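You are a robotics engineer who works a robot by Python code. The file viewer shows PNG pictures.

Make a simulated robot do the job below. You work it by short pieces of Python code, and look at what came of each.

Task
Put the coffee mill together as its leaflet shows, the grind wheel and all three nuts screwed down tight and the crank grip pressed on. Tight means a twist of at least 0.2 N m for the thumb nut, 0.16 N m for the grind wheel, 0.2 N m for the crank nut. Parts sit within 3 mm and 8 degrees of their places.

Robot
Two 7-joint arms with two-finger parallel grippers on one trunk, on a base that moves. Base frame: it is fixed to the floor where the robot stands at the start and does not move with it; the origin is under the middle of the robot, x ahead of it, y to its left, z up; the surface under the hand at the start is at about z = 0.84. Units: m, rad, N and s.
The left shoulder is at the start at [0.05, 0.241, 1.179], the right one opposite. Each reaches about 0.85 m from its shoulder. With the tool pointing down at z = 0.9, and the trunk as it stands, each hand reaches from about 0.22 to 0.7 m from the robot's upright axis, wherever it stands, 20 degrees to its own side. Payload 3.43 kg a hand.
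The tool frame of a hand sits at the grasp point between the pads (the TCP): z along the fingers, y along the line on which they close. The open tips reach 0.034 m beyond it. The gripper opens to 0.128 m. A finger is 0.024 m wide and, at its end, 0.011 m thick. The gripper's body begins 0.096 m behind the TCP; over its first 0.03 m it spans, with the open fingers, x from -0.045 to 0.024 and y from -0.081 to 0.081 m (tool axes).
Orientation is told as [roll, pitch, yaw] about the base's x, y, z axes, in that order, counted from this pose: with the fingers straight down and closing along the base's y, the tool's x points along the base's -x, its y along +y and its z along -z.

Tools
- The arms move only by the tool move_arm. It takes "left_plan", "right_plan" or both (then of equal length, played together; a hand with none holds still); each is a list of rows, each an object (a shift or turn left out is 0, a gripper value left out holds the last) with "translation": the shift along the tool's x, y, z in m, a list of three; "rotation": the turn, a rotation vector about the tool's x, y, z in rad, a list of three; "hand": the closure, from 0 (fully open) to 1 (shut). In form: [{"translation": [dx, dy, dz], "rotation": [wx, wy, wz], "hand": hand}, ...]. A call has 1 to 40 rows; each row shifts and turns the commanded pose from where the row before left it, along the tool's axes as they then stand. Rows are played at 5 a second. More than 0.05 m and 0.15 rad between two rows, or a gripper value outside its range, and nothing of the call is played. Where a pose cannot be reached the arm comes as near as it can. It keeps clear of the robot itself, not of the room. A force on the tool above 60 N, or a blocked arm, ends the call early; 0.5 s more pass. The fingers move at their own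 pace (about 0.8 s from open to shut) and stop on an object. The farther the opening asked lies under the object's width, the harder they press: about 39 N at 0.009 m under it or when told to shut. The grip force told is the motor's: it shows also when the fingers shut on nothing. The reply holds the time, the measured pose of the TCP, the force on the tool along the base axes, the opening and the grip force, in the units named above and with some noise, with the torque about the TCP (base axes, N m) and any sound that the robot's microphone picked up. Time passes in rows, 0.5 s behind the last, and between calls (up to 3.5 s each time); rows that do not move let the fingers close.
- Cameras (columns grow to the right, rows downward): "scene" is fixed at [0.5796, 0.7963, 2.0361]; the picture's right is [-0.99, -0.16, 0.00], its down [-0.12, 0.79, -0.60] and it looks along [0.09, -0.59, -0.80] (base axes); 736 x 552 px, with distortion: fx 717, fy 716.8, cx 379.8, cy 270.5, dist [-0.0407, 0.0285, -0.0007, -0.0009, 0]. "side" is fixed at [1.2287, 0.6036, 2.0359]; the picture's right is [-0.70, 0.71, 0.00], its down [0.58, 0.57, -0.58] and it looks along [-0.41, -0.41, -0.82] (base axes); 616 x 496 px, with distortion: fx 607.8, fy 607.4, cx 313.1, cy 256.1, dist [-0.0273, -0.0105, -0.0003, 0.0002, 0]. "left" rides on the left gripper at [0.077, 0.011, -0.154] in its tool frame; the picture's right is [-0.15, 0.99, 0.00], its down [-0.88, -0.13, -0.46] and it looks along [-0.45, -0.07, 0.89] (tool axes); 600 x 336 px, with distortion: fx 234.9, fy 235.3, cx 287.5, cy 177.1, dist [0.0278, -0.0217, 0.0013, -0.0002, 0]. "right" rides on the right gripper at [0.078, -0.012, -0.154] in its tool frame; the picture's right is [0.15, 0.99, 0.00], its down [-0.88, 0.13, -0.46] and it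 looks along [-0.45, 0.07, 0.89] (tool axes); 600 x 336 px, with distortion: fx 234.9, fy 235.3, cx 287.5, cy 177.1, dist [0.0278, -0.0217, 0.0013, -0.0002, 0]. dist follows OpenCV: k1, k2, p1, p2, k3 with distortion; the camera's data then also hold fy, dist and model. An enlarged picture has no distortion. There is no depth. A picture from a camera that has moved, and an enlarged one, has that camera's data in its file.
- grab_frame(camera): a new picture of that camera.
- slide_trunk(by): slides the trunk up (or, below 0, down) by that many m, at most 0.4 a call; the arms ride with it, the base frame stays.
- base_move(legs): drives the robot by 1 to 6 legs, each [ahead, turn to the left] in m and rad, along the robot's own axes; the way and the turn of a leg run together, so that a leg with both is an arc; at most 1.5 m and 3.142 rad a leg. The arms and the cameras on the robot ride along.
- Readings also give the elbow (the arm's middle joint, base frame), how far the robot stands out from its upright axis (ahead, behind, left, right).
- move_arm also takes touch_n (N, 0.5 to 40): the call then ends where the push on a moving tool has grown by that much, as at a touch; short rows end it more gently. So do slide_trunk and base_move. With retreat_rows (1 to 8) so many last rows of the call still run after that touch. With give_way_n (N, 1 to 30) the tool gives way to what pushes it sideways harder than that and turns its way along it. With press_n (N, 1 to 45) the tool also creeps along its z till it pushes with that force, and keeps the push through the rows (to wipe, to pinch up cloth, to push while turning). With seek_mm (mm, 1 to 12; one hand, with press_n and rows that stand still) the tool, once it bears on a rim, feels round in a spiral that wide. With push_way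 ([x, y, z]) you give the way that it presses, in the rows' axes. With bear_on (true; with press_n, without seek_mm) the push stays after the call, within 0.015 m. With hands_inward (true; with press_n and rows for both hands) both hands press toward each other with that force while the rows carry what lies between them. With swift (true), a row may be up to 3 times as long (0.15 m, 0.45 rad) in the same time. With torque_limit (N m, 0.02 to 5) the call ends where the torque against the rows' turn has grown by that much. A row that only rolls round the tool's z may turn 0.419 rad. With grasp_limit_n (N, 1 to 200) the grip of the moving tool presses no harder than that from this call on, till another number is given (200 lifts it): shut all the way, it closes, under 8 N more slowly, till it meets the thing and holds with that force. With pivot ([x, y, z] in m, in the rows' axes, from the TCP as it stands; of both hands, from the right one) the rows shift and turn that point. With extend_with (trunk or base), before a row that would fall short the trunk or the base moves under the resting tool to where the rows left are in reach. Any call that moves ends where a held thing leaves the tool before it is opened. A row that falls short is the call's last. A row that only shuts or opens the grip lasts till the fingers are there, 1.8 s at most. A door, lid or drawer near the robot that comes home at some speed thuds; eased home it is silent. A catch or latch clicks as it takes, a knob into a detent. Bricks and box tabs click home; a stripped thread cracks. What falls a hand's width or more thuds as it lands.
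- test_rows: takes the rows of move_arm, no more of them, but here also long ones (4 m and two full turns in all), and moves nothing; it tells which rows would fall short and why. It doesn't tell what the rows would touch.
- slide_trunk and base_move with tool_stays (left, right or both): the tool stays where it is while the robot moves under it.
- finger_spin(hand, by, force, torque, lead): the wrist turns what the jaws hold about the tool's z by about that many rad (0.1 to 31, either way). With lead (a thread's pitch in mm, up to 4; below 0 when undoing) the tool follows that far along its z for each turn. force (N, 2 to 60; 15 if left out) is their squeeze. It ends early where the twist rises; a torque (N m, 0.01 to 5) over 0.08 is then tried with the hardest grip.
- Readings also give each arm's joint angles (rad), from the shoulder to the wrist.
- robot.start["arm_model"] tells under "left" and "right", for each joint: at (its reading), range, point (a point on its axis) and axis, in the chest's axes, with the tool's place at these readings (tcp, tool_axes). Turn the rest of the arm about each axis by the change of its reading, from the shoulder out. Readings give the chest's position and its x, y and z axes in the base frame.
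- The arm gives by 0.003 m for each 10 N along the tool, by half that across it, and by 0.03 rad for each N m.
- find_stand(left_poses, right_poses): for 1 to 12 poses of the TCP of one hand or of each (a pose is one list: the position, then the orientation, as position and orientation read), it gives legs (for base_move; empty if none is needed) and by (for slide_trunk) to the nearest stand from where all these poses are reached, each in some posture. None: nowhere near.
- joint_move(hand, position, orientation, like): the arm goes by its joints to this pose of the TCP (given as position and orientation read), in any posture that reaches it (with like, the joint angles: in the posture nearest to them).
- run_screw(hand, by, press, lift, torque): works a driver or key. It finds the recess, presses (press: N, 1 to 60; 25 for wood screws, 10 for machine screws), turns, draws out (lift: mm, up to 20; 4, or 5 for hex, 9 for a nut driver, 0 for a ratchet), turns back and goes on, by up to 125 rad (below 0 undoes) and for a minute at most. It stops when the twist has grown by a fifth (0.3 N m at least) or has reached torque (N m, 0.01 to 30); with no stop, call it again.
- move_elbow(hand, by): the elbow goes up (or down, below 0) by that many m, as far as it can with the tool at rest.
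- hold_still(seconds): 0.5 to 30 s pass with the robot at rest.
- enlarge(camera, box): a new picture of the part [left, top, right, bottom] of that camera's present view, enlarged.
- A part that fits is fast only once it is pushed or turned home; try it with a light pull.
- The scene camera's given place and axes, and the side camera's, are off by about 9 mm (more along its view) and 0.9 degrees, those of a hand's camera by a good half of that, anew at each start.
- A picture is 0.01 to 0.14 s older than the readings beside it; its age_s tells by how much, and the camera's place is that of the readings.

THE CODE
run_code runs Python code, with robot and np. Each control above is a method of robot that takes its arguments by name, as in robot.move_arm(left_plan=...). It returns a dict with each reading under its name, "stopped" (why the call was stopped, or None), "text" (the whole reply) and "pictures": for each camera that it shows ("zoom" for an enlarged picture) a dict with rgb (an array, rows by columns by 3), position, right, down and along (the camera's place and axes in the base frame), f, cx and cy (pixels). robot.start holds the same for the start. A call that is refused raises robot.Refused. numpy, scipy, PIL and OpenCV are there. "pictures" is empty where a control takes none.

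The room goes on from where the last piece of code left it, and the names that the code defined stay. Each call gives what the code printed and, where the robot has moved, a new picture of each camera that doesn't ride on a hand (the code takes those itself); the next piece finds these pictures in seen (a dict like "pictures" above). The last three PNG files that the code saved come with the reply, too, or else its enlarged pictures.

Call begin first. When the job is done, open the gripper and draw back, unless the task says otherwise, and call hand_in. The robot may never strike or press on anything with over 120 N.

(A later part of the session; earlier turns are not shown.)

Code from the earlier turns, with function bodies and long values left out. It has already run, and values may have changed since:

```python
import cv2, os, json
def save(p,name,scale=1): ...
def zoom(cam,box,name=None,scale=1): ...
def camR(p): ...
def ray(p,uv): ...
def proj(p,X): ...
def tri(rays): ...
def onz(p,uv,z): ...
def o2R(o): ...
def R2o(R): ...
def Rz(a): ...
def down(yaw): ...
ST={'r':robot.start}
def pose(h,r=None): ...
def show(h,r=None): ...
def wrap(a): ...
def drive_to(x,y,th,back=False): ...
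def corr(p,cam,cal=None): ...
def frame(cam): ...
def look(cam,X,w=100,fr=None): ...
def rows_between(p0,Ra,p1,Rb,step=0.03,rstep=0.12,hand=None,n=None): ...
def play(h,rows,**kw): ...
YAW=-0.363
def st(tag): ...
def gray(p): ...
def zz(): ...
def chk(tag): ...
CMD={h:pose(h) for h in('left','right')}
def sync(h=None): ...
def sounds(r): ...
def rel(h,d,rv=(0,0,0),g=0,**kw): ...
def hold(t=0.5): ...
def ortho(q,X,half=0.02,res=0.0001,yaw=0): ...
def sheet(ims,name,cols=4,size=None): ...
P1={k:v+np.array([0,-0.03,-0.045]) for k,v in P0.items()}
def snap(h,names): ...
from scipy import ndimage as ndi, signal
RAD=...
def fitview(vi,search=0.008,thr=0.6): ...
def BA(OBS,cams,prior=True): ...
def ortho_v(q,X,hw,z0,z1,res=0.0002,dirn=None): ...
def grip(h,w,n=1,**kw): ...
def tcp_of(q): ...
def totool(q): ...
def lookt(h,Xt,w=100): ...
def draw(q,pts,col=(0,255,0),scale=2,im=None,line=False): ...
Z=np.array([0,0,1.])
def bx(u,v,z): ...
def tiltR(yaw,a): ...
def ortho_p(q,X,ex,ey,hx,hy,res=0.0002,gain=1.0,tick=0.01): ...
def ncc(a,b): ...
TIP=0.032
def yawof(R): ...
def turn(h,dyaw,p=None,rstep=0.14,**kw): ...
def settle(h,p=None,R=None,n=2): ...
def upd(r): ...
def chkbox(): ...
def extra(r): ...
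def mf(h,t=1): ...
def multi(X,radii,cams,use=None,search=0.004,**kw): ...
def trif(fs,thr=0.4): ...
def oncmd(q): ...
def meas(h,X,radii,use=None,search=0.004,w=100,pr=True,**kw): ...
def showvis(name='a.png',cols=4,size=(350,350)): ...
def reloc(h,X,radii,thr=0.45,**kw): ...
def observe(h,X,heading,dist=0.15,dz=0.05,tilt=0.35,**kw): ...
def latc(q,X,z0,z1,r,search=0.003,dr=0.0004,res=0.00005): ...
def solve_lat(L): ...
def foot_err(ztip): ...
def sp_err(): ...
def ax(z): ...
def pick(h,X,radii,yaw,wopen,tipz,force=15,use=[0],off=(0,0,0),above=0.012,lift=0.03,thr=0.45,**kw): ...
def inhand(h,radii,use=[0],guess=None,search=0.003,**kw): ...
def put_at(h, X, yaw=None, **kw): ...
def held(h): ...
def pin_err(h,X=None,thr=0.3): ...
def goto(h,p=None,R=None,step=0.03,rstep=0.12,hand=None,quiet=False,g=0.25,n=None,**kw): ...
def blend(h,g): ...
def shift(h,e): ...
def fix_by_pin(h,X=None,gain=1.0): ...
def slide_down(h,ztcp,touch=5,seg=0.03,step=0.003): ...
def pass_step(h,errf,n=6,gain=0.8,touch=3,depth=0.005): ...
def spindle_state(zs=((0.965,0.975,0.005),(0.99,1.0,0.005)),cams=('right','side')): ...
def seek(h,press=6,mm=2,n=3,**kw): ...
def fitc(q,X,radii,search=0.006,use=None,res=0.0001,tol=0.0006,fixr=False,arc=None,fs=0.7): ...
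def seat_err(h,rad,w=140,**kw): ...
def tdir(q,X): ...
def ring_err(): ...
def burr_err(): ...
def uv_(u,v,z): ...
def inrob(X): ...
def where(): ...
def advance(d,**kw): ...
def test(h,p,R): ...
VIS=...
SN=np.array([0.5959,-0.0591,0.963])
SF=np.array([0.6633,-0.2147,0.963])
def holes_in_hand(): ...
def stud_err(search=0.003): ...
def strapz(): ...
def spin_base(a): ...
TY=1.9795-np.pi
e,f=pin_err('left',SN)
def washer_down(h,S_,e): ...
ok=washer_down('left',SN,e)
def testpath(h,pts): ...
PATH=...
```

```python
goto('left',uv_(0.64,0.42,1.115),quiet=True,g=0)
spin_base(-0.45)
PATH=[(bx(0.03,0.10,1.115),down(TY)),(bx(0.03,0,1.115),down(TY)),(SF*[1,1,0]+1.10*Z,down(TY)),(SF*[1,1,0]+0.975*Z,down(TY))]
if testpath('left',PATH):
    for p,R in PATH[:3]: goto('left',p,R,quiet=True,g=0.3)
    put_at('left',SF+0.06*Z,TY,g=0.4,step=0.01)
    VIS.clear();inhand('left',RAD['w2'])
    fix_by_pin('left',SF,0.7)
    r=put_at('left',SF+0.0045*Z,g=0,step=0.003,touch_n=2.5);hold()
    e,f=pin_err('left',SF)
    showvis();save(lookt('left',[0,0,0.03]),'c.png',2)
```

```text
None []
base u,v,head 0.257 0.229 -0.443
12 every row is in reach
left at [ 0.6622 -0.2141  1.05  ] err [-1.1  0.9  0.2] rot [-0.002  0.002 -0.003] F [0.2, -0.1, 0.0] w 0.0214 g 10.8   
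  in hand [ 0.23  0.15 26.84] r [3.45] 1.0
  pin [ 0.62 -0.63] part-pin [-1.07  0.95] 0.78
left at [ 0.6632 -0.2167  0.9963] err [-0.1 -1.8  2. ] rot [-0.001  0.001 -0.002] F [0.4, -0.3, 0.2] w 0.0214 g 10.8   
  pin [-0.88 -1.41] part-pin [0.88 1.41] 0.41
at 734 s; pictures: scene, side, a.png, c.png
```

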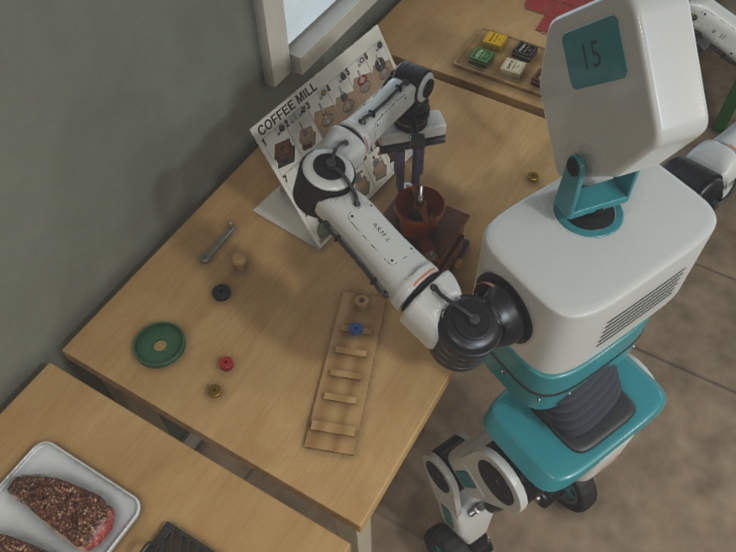

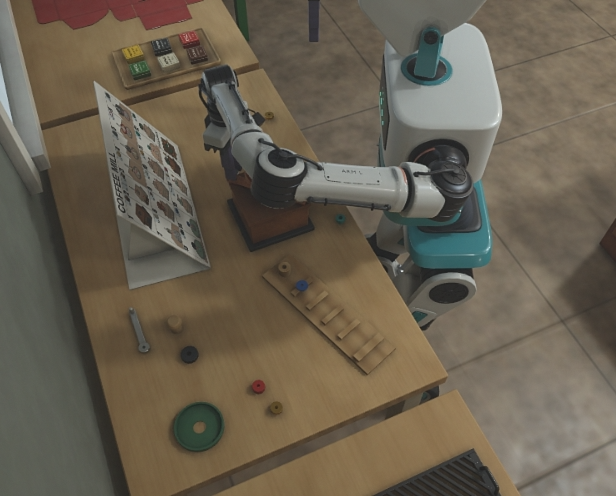

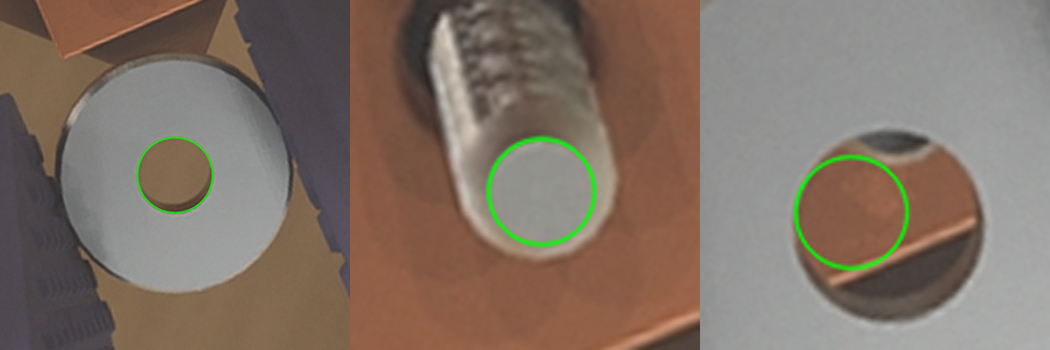

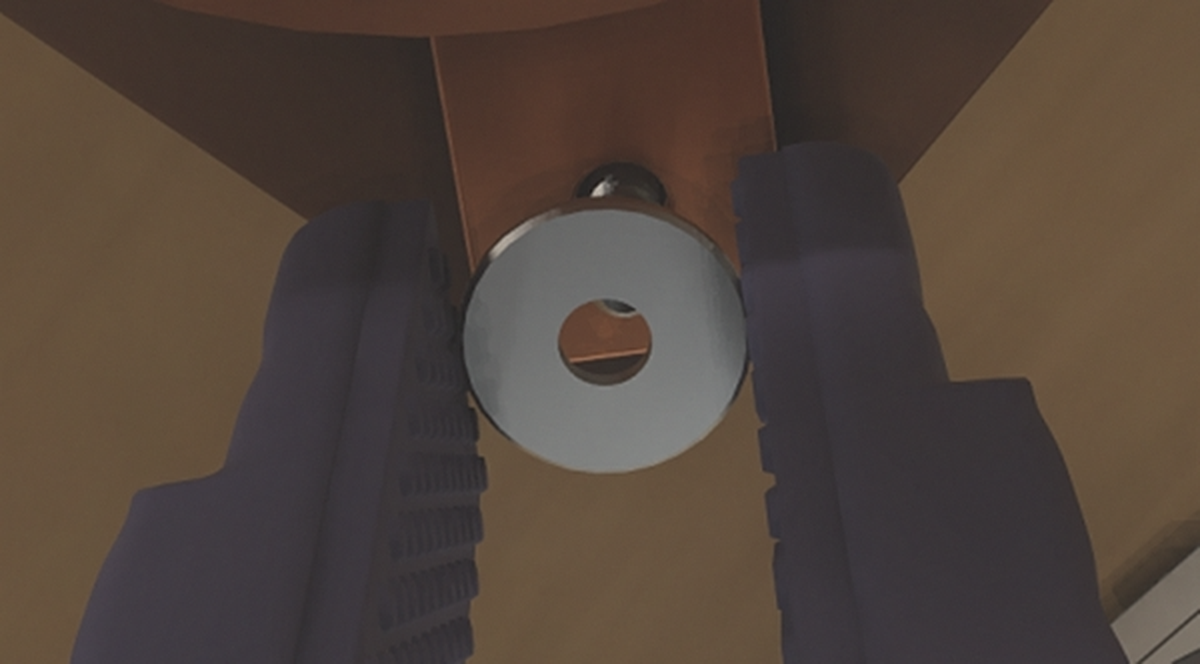

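```python
import inspect
def fit_masked(q,X,r,keep,search=0.004,res=0.00005):
    # circle of fixed radius r in plane X[2], only edges where keep(points) is true
    X=np.array(X,float);half=r+search+0.001
    im=ortho(q,X,half,res).astype(np.float32);n=(im.shape[0]-1)//2
    yy,xx=np.mgrid[-n:n+1,-n:n+1];P=np.stack([X[0]+xx*res,X[1]-yy*res,X[2]+0*xx],-1);M=keep(P)
    L=np.log(cv2.GaussianBlur(im,(0,0),2)+12);gx=cv2.Sobel(L,cv2.CV_32F,1,0)/8;gy=cv2.Sobel(L,cv2.CV_32F,0,1)/8
    Jxx=(gx*gx).sum(2);Jyy=(gy*gy).sum(2);Jxy=(gx*gy).sum(2);m=np.sqrt(Jxx+Jyy)+1e-6
    w=np.minimum(m,0.03)/m**2*M;A=(Jxx-Jyy)*w;B=2*Jxy*w
    k=int(r/res)+8;y2,x2=np.mgrid[-k:k+1,-k:k+1];rr=np.hypot(x2,y2);th=np.arctan2(y2,x2);Kr=np.exp(-0.5*((rr-r/res)/2.0)**2);Kr/=Kr.sum()
    sc=signal.fftconvolve(A,Kr*np.cos(2*th),'same')+signal.fftconvolve(B,Kr*np.sin(2*th),'same');sc[np.hypot(xx,yy)>search/res]=-1
    cy,cx=np.unravel_index(sc.argmax(),sc.shape)
    vis=np.clip(im*1.5*(0.6+0.4*M[...,None]),0,255).astype(np.uint8);cv2.circle(vis,(int(cx),int(cy)),int(r/res),(0,255,0),1,cv2.LINE_AA);VIS.append(vis)
    return X+[(cx-n)*res,-(cy-n)*res,0],float(sc.max())
def pin_in_hole(h,X,rh,r=0.002):
    q=oncmd(look(h,X,100));C=held(h);o=q['position']
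    def keep(P):
        Q=o+(P-o)*((C[2]-o[2])/(P[...,2:]-o[2]));return np.linalg.norm((Q-C)[...,:2],axis=-1)<rh-0.00035
    Xp,sc=fit_masked(q,X,r,keep);e=(C-Xp)*[1,1,0];print('  part-pin',np.round(e*1000,2)[:2],'score',round(sc*1000,1));return e,sc
VIS.clear();e,sc=pin_in_hole('left',SF,0.00345)
r=rel('left',[0.0008,0.0019,-0.0012],step=0.001,touch_n=2.5);hold()
e,sc=pin_in_hole('left',SF,0.00345);showvis();save(lookt('left',[0,0,0.03]),'c.png',2)
```

```text
part-pin [0.55 1.45] score 7.8
left at [ 0.6637 -0.2127  0.9932] err [-0.4  0.3  0.1] rot [-0.001  0.001 -0.002] F [0.4, -0.6, -0.3] w 0.0214 g 10.7   
  part-pin [0.6 0.9] score 23.6
at 736 s; pictures: scene, side, a.png, c.png
```

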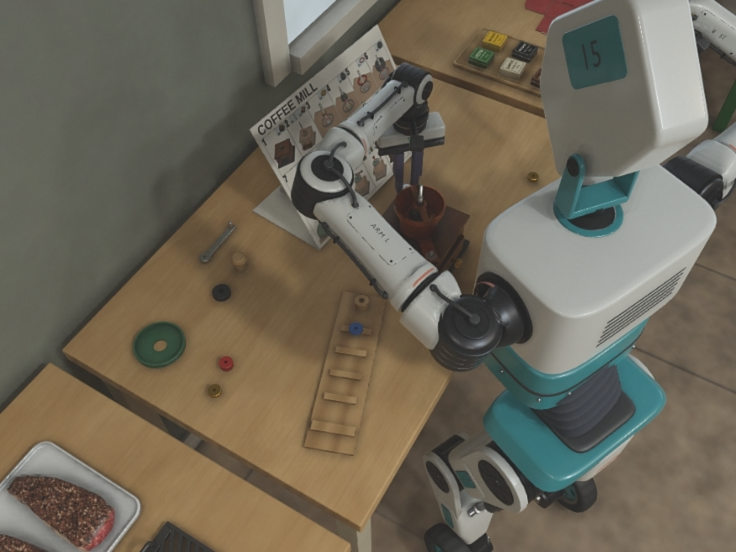

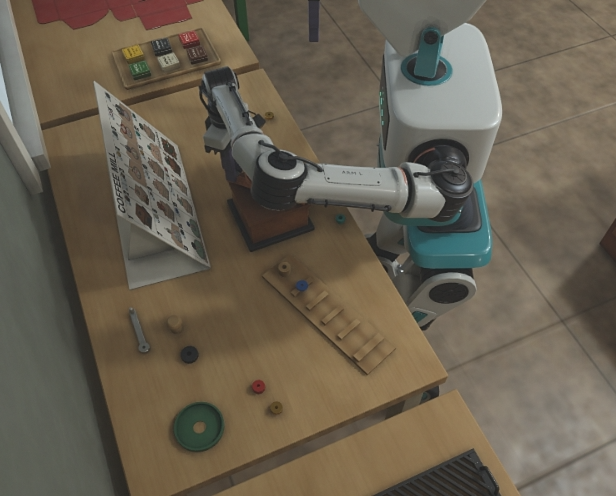

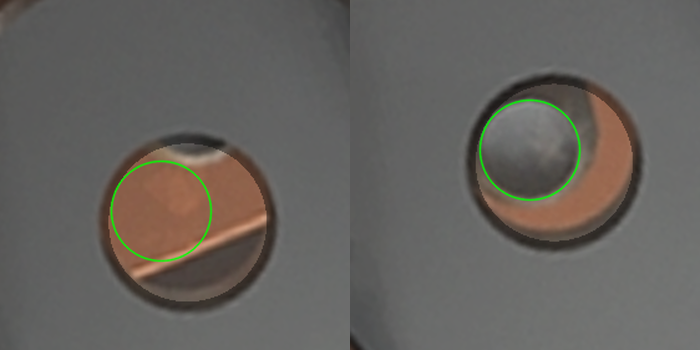

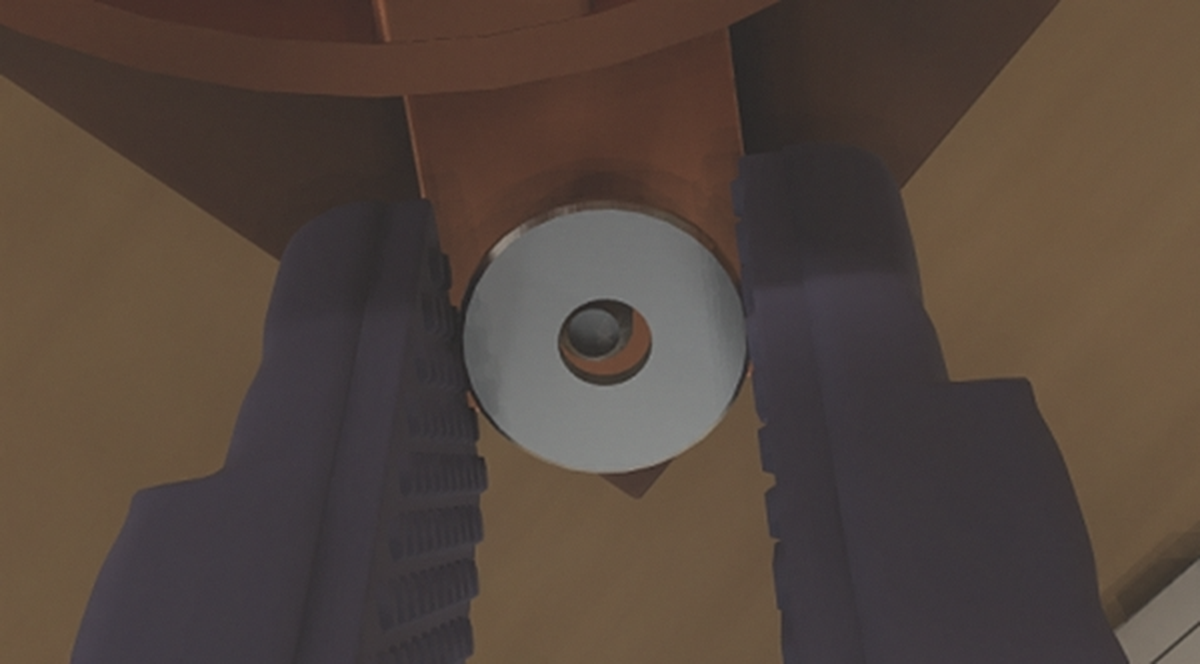

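```python
rel('left',-0.6*e,quiet=True);hold();e,sc=pin_in_hole('left',SF,0.00345)
VIS.clear();ok=washer_down('left',SF,e);print(ok)
save(look('left',SF-0.01*Z,100),'c.png',2);showvis()
```

```text
part-pin [0.54 0.16] score 14.7
left at [ 0.6645 -0.2154  0.9859] err [ 1.1 -1.7 -0.2] rot [ 0.001  0.002 -0.002] F [0.1, 0.1, -0.4] w 0.0214 g 10.0   
  pin [-0.29  1.47] part-pin [ 0.41 -0.21] 1.0
left at [ 0.6644 -0.2155  0.9787] err [ 1.2 -1.9  0.2] rot [-0.001  0.001 -0.002] F [1.0, 0.5, 0.5] w 0.0214 g 10.6   
left mean F [-0.18, 0.11, 0.04] T [0.0, -0.01, 0.03] []
[]
left at [ 0.6648 -0.2161  1.0127] err [ 1.6 -2.5 -0.8] rot [-0.001  0.001 -0.002] F [-0.1, -1.0, -0.8] w 0.0294 g 0.1   
True
at 746 s; pictures: scene, side, c.png, a.png
```

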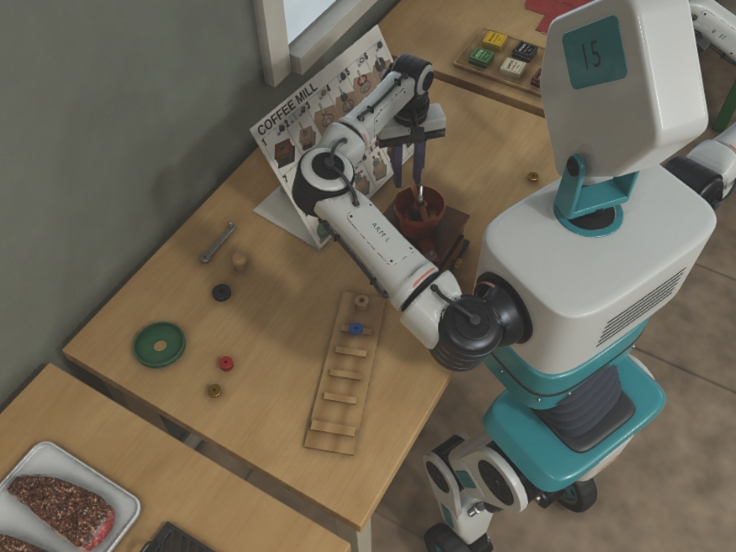

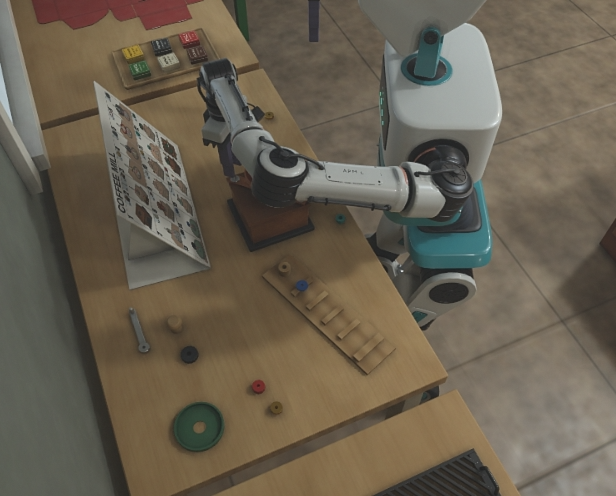

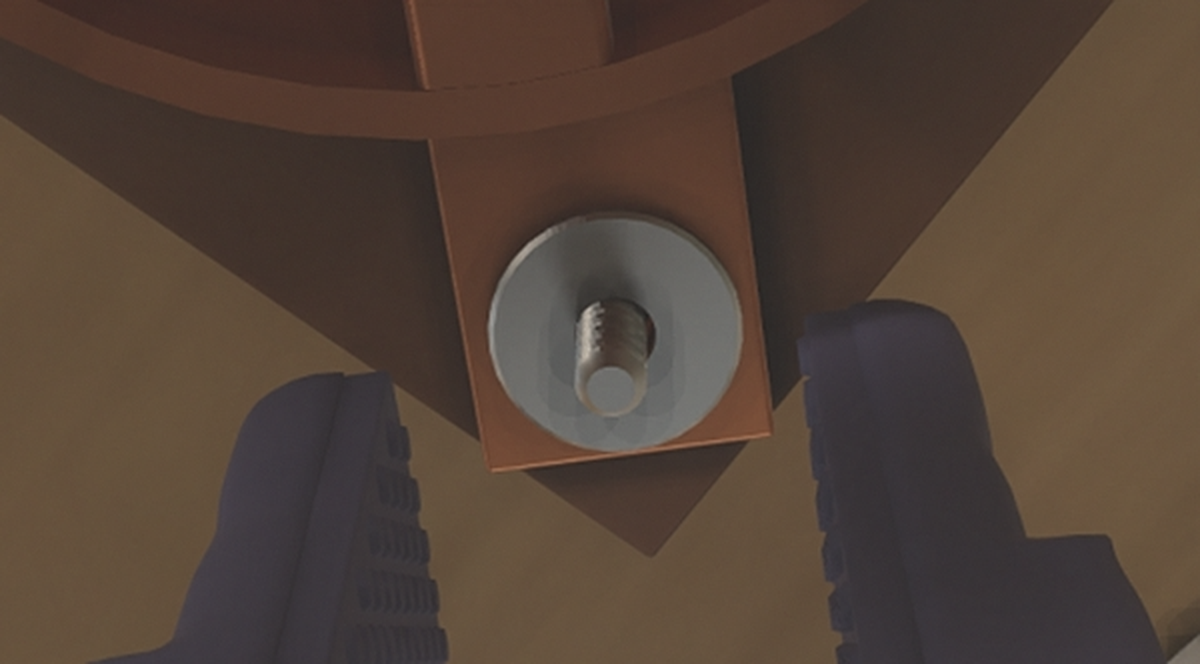

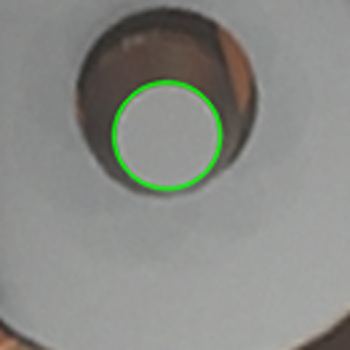

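```python
goto('left',[*CMD['left'][0][:2],1.10],quiet=True,g=0.3,step=0.015)
for p,R in PATH[1::-1]: goto('left',p,R,quiet=True,g=0)
NP=[(uv_(0.74,0.36,1.06),down(YAW-0.4)),(P1['nutL']*[1,1,0]+0.95*Z,down(YAW)),(P1['nutL']*[1,1,0]+0.876*Z,down(YAW))]
if testpath('left',NP):
    for p,R in NP[:2]: goto('left',p,R,quiet=True,g=0.4)
    VIS.clear()
    pick('left',P1['nutL'],RAD['nutL'],YAW,0.036,0.845,force=15)
    showvis();save(lookt('left',[0,0,0.03]),'c.png',2)
```

```text
11 every row is in reach
left at [0.9634 0.239  0.8991] err [ 0.1 -0.7  0.3] rot [ 0.004 -0.003  0.001] F [0.2, -0.4, 0.0] w 0.0364 g 0.2   
  meas [0.9627 0.2409 0.8548] d [-0.5   1.18] r [3.28] 0.91
left at [0.9633 0.2397 0.8771] err [0.  0.  0.1] rot [ 0.003 -0.002  0.001] F [0.6, -0.5, -0.4] w 0.0364 g 0.1   
  meas [0.9626 0.2405 0.8548] d [-0.62  0.8 ] r [3.29] 0.74
  meas [0.9628 0.2394 0.8548] d [-0.47 -0.24] r [3.29] 0.69
gripped 0.0235 12.2 [0.17, 0.26, 0.31]
left at [0.9631 0.2392 0.9085] err [-0.2 -0.5  1.5] rot [ 0.001 -0.001  0.001] F [-0.1, 0.0, -0.5] w 0.0235 g 12.3   
  in hand [ 0.43  0.22 22.23] r [3.3] 0.82
at 765 s; pictures: scene, side, a.png, c.png
```

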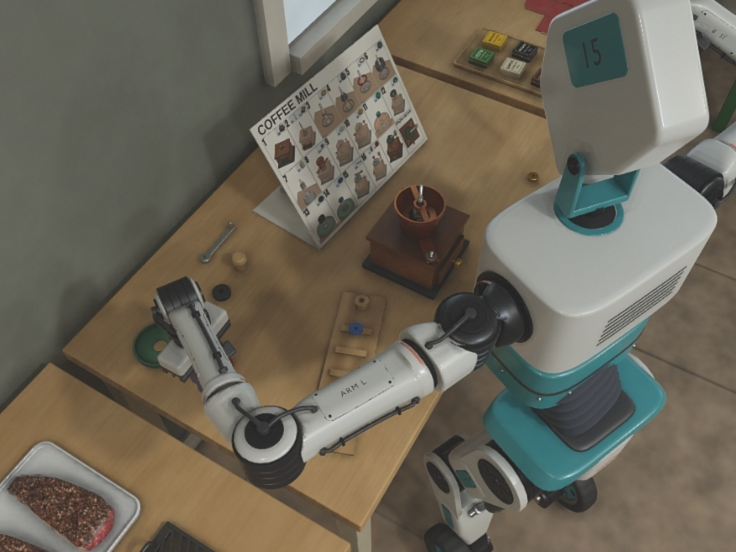

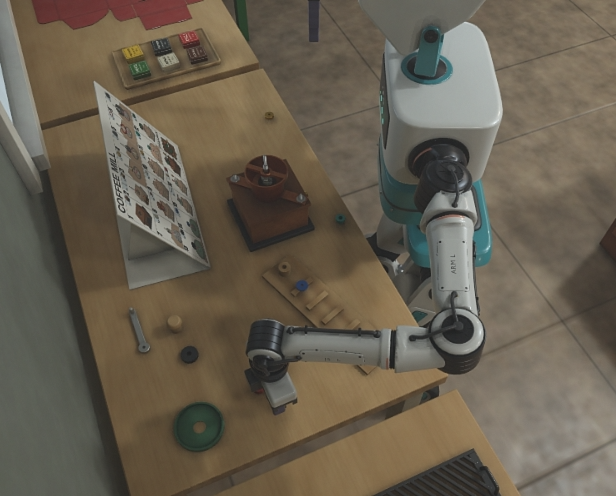

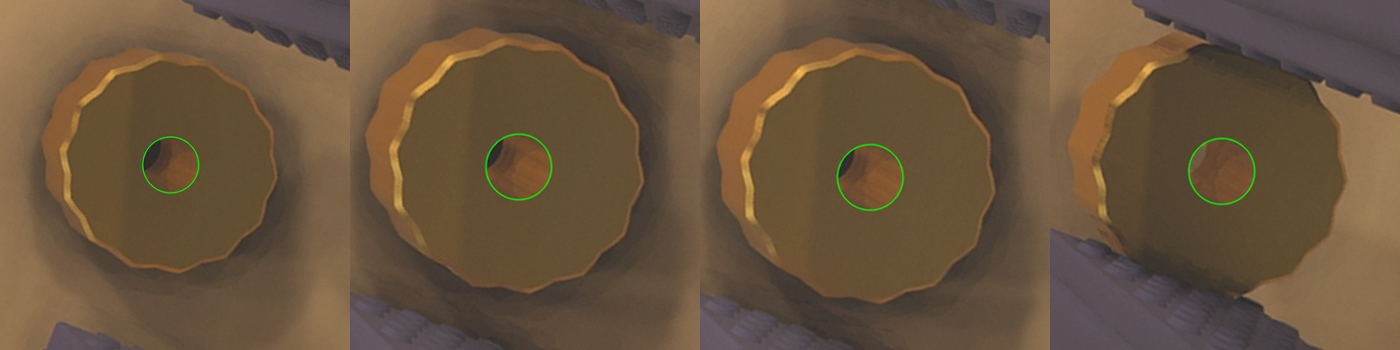

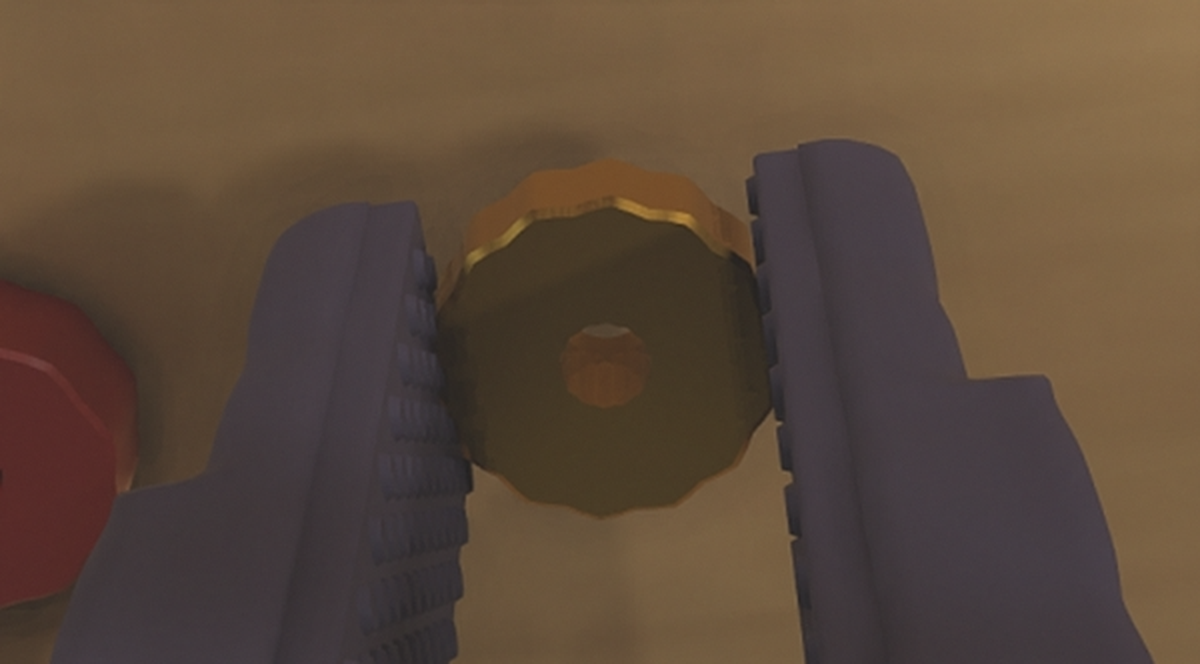

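```python
Y0=TY+0.75
goto('left',[*P1['nutL'][:2],1.0],quiet=True,g=0)
goto('left',uv_(0.68,0.34,1.06),down(Y0),quiet=True,g=0)
testpath('left',[(SN*[1,1,0]+1.05*Z,down(Y0)),(SN*[1,1,0]+0.98*Z,down(Y0)),(SN*[1,1,0]+0.98*Z,down(Y0-1.6))])
put_at('left',SN+0.065*Z,Y0,g=0.4);goto('left',g=0.4,quiet=True)
VIS.clear();inhand('left',RAD['nutL'])
e,f=pin_err('left',SN)
fw=meas('left',SN*[1,1,0]+0.948*Z,[0.0105],search=0.003);WOFF=(fw['X']-f['X'])*[1,1,0];print('washer-stud',WOFF)
shift('left',0.8*(SN-f['X']))
r=put_at('left',SN+0.016*Z,g=0,step=0.003,touch_n=2.5);hold()
fw=meas('left',SN*[1,1,0]+0.948*Z,[0.0105],search=0.003,fixr=True);print('part-stud',np.round((held('left')-(fw['X']-WOFF))*1000,2))
showvis();sheet([ortho_v(look(c,SN,100),SN,0.03,0.93,1.0,0.00015) for c in('scene','side')],'b.png',2);save(lookt('left',[0,0,0.04]),'c.png',2)
```

```text
18 every row is in reach
left at [ 0.5952 -0.0593  1.0523] err [-1.   0.2  2.1] rot [-0.003 -0.003  0.003] F [0.8, -0.5, -1.1] w 0.0235 g 12.9   
  in hand [ 0.32  0.18 22.23] r [3.3] 0.89
  pin [-0.42 -0.38] part-pin [-0.09  0.38] 0.96
  meas [ 0.5964 -0.0591  0.948 ] d [ 0.51 -0.03] r [10.71] 0.66
washer-stud [ 0.0009  0.0003 -0.    ]
left at [ 0.5961 -0.06    1.0004] err [ 0.  -0.6 -0.8] rot [-0.001 -0.001  0.001] F [0.0, 0.5, -0.8] w 0.0235 g 13.4   
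  meas [ 0.5956 -0.0591  0.948 ] d [-0.35  0.01] r [10.72] 0.44
part-stud [ 1.28  0.34 31.  ]
at 777 s; pictures: scene, side, a.png, b.png, c.png
```

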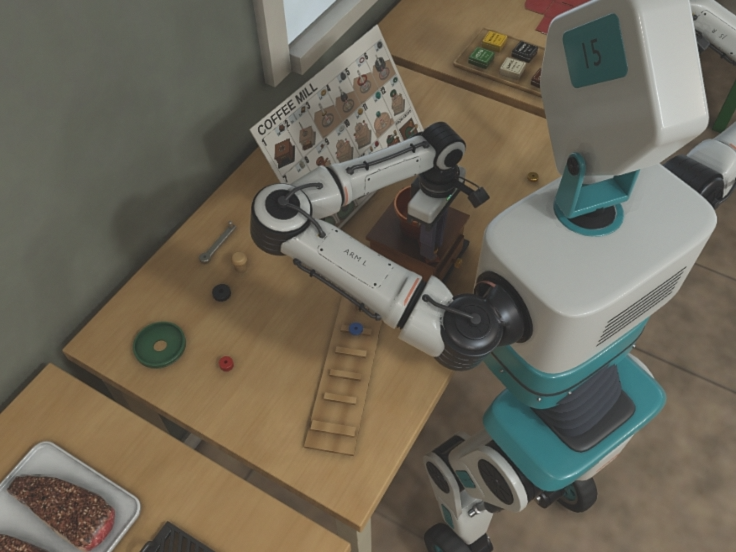

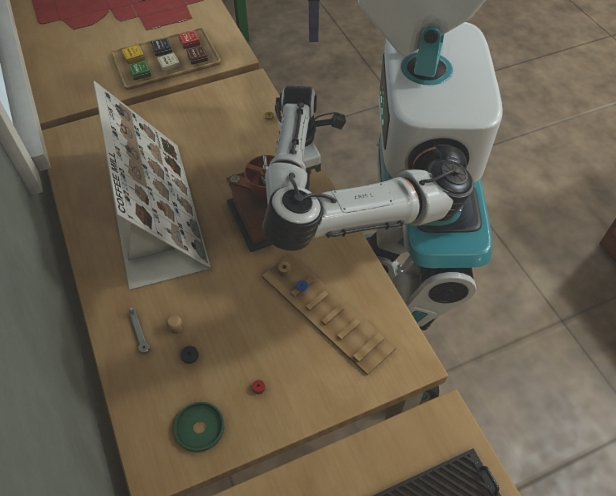

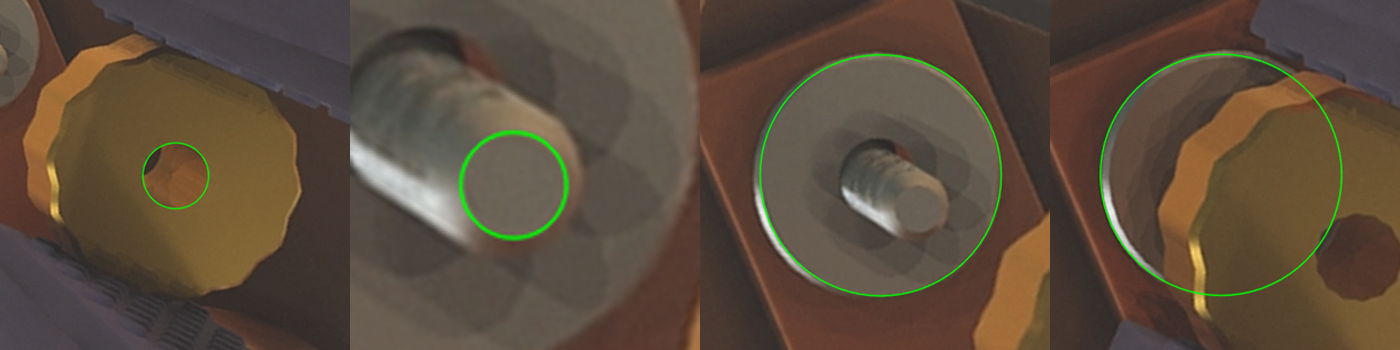

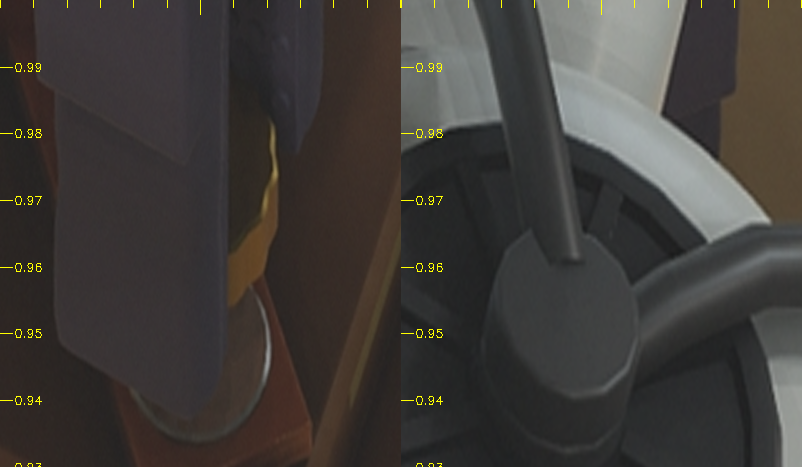

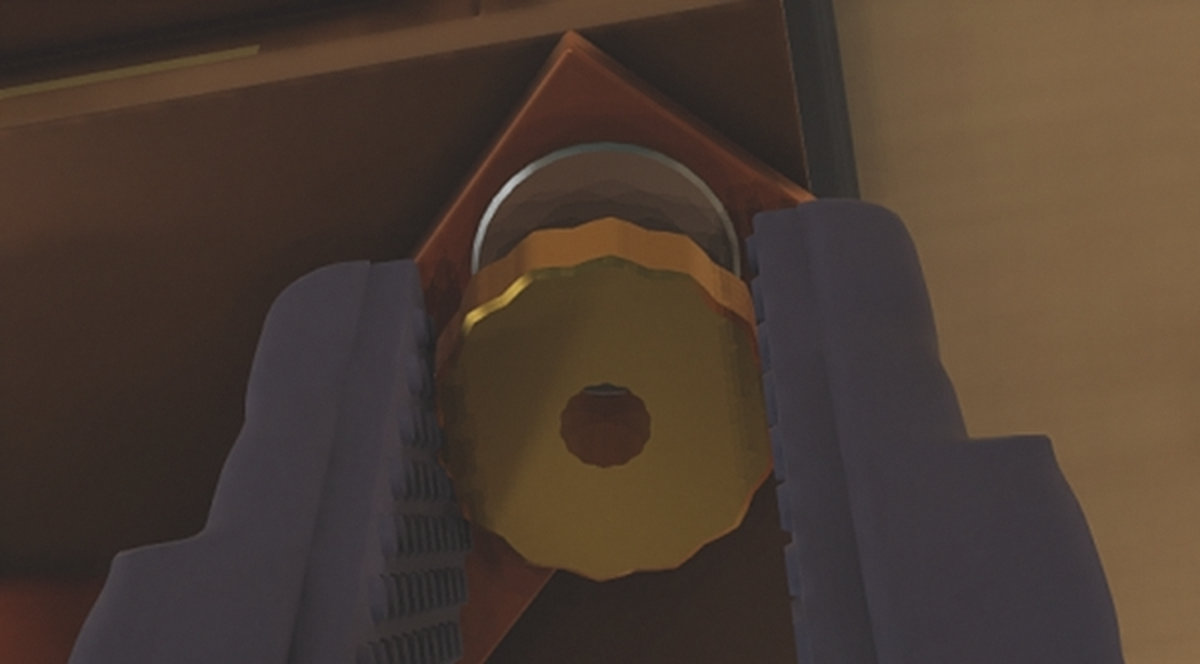

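```python
r=rel('left',[-0.0007,-0.0003,-0.018],step=0.001,touch_n=3);mf('left');print('nut top',held('left')[2])
VIS.clear();fw=meas('left',SN*[1,1,0]+0.9475*Z,[0.011],search=0.003,fixr=True);print('part-washer',np.round((held('left')-fw['X'])*1000,2))
save(lookt('left',[0,0,0.03]),'c.png',2);showvis()
```

```text
left at [ 0.5971 -0.0592  0.9989] err [ 1.7  0.5 15.7] rot [-0.    -0.001  0.001] F [-0.6, 0.1, 1.1] w 0.0235 g 12.6 STOP stopped in row 3 (left hand): the force on the tool changed by as much as w 
left mean F [0.26, 0.15, 0.02] T [0.01, 0.03, 0.01] []
nut top 0.976714760134417
  meas [ 0.5955 -0.0589  0.9475] d [-0.41  0.24] r [11.04] 0.63
part-washer [ 0.33 -0.28 29.21]
at 779 s; pictures: scene, side, c.png, a.png
```

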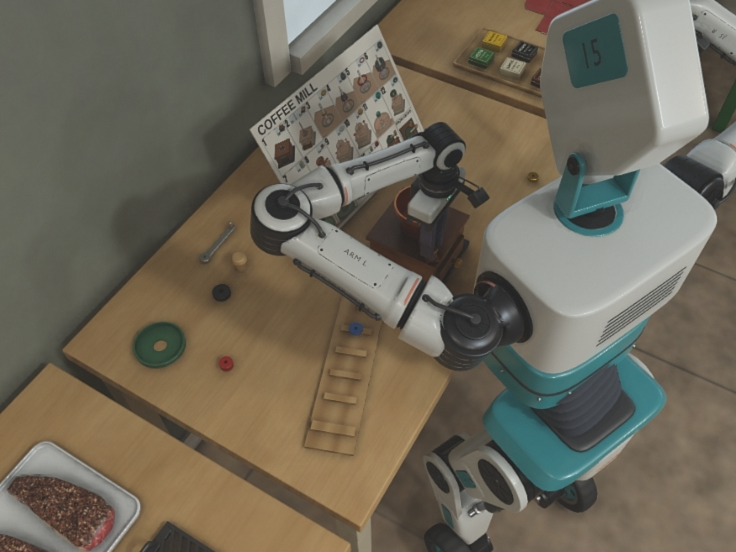

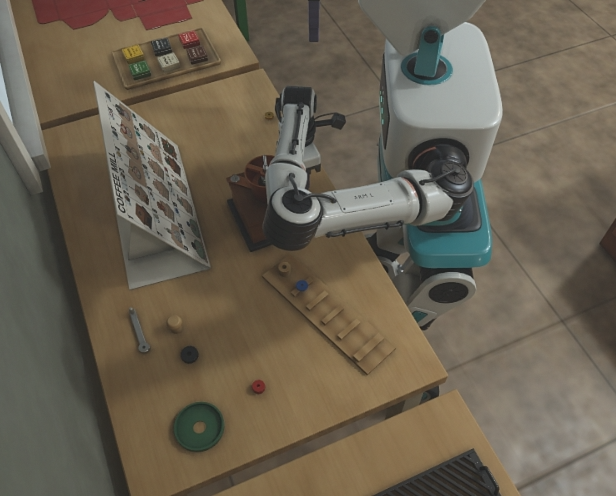

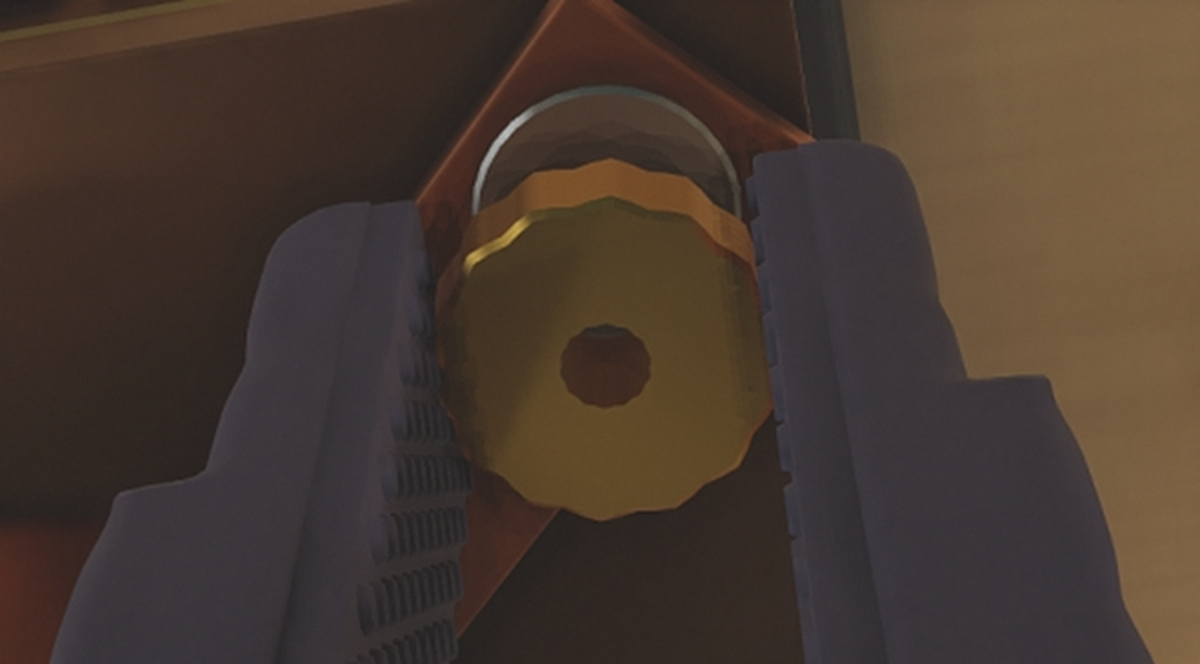

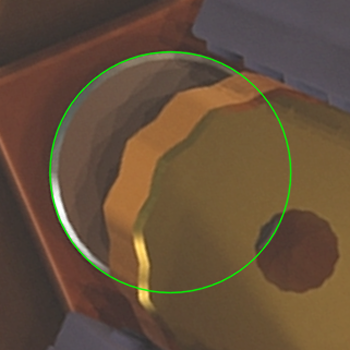

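```python
r=rel('left',[0,0,-0.006],step=0.0005,touch_n=4);mf('left');print('nut top',held('left')[2])
r=seek('left',6,1.5);mf('left');print('nut top',held('left')[2])
VIS.clear();inhand('left',RAD['nutL']);fw=meas('left',SN*[1,1,0]+0.9475*Z,[0.011],search=0.003,fixr=True);print('part-washer',np.round((held('left')-fw['X'])*1000,2))
save(lookt('left',[0,0,0.03]),'c.png',2);showvis()
```

```text
left at [ 0.5972 -0.0592  0.9989] err [1.2 0.2 6. ] rot [-0.    -0.001  0.001] F [0.2, -0.8, 0.3] w 0.0235 g 12.8 STOP stopped in row 6 (left hand): the force on the tool changed by as much as w 
left mean F [-0.03, -0.15, -0.4] T [0.01, 0.06, -0.04] []
nut top 0.97666809496702
seek [  0.   -0.1 -13.6] None ['the left tool went since the first touch: [-0.0001, -0.0001, -0.0021]'] F [-0.7, 4.0, 6.6]
left mean F [-0.26, 4.26, 5.75] T [0.12, 0.03, -0.03] []
nut top 0.96306809496702
  in hand [-0.59  0.13 22.23] r [3.28] 1.0
  meas [ 0.5967 -0.059   0.9475] d [0.8  0.09] r [10.9] 0.37
part-washer [-0.05 -0.63 15.57]
at 800 s; pictures: scene, side, c.png, a.png
```

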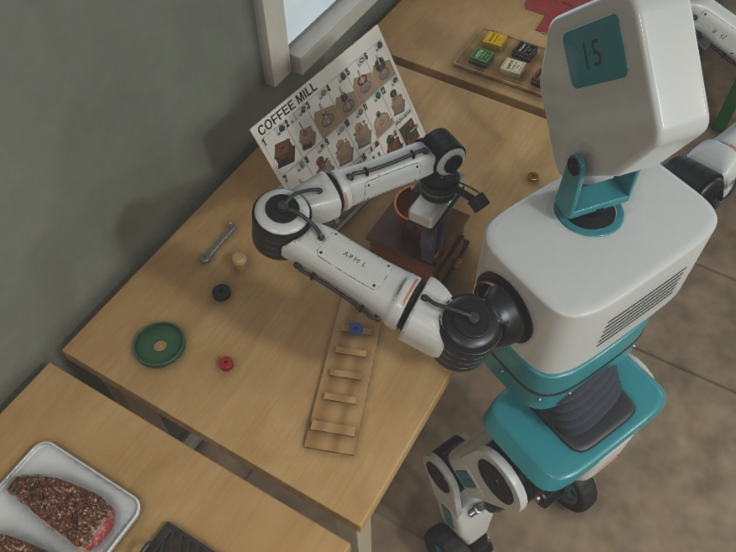

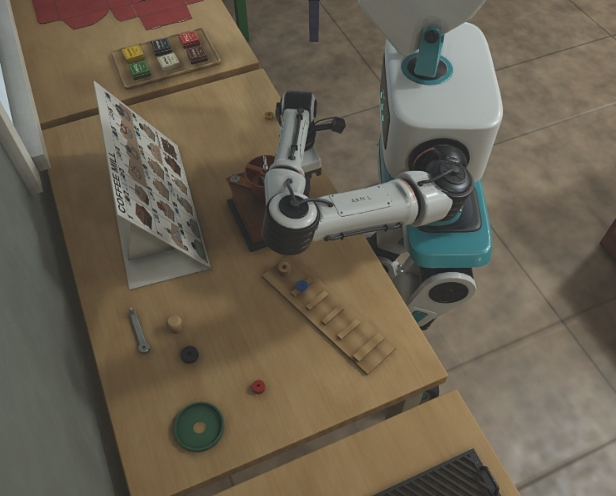

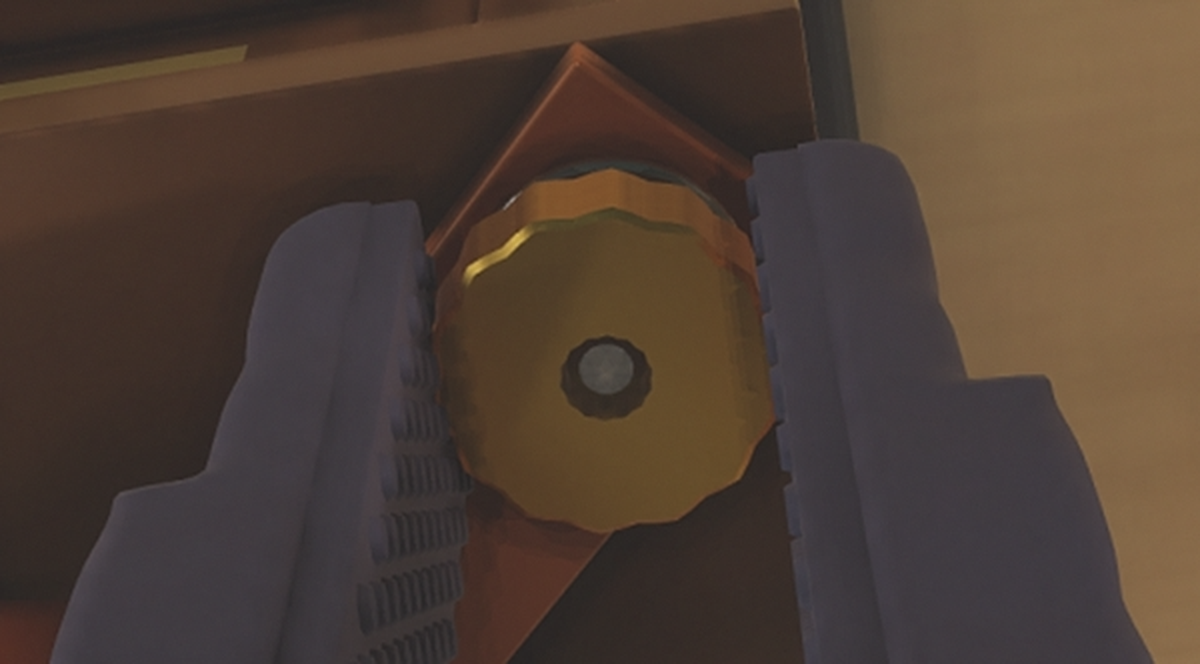

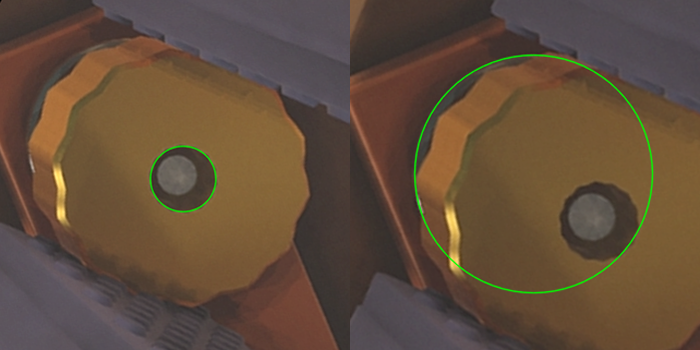

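```python
rel('left',[0,0.0006,0.0015]);mf('left')
def fspin(h,by,**kw):
    z0=pose(h)[0];y0=yawof(pose(h)[1])
    r=upd(robot.finger_spin(hand=h,by=by,**kw));hold();sync(h)
    print('spin',r['stopped'],extra(r),'dpos',np.round((pose(h)[0]-z0)*1000,1),'dyaw',round(wrap(yawof(pose(h)[1])-y0),3),'w',ST['r'][h+'_width'],'t',ST['r']['clock']);return r
r=fspin('left',6.28,force=15,lead=1.0)
save(lookt('left',[0,0,0.03]),'c.png',2)
```

```text
left at [ 0.596  -0.0596  0.9853] err [ 0.  -0.7 -1.5] rot [ 0.007 -0.001  0.003] F [-2.4, 1.4, 3.0] w 0.0235 g 13.1   
left mean F [-2.03, 2.18, 2.89] T [-0.02, 0.07, 0.0] []
spin None ['fingers rolled: 6.283', 'strokes: 3'] dpos [-0.1  1.2  1.4] dyaw 2.272 w 0.0578 t 825.9
at 826 s; pictures: scene, side, c.png
```

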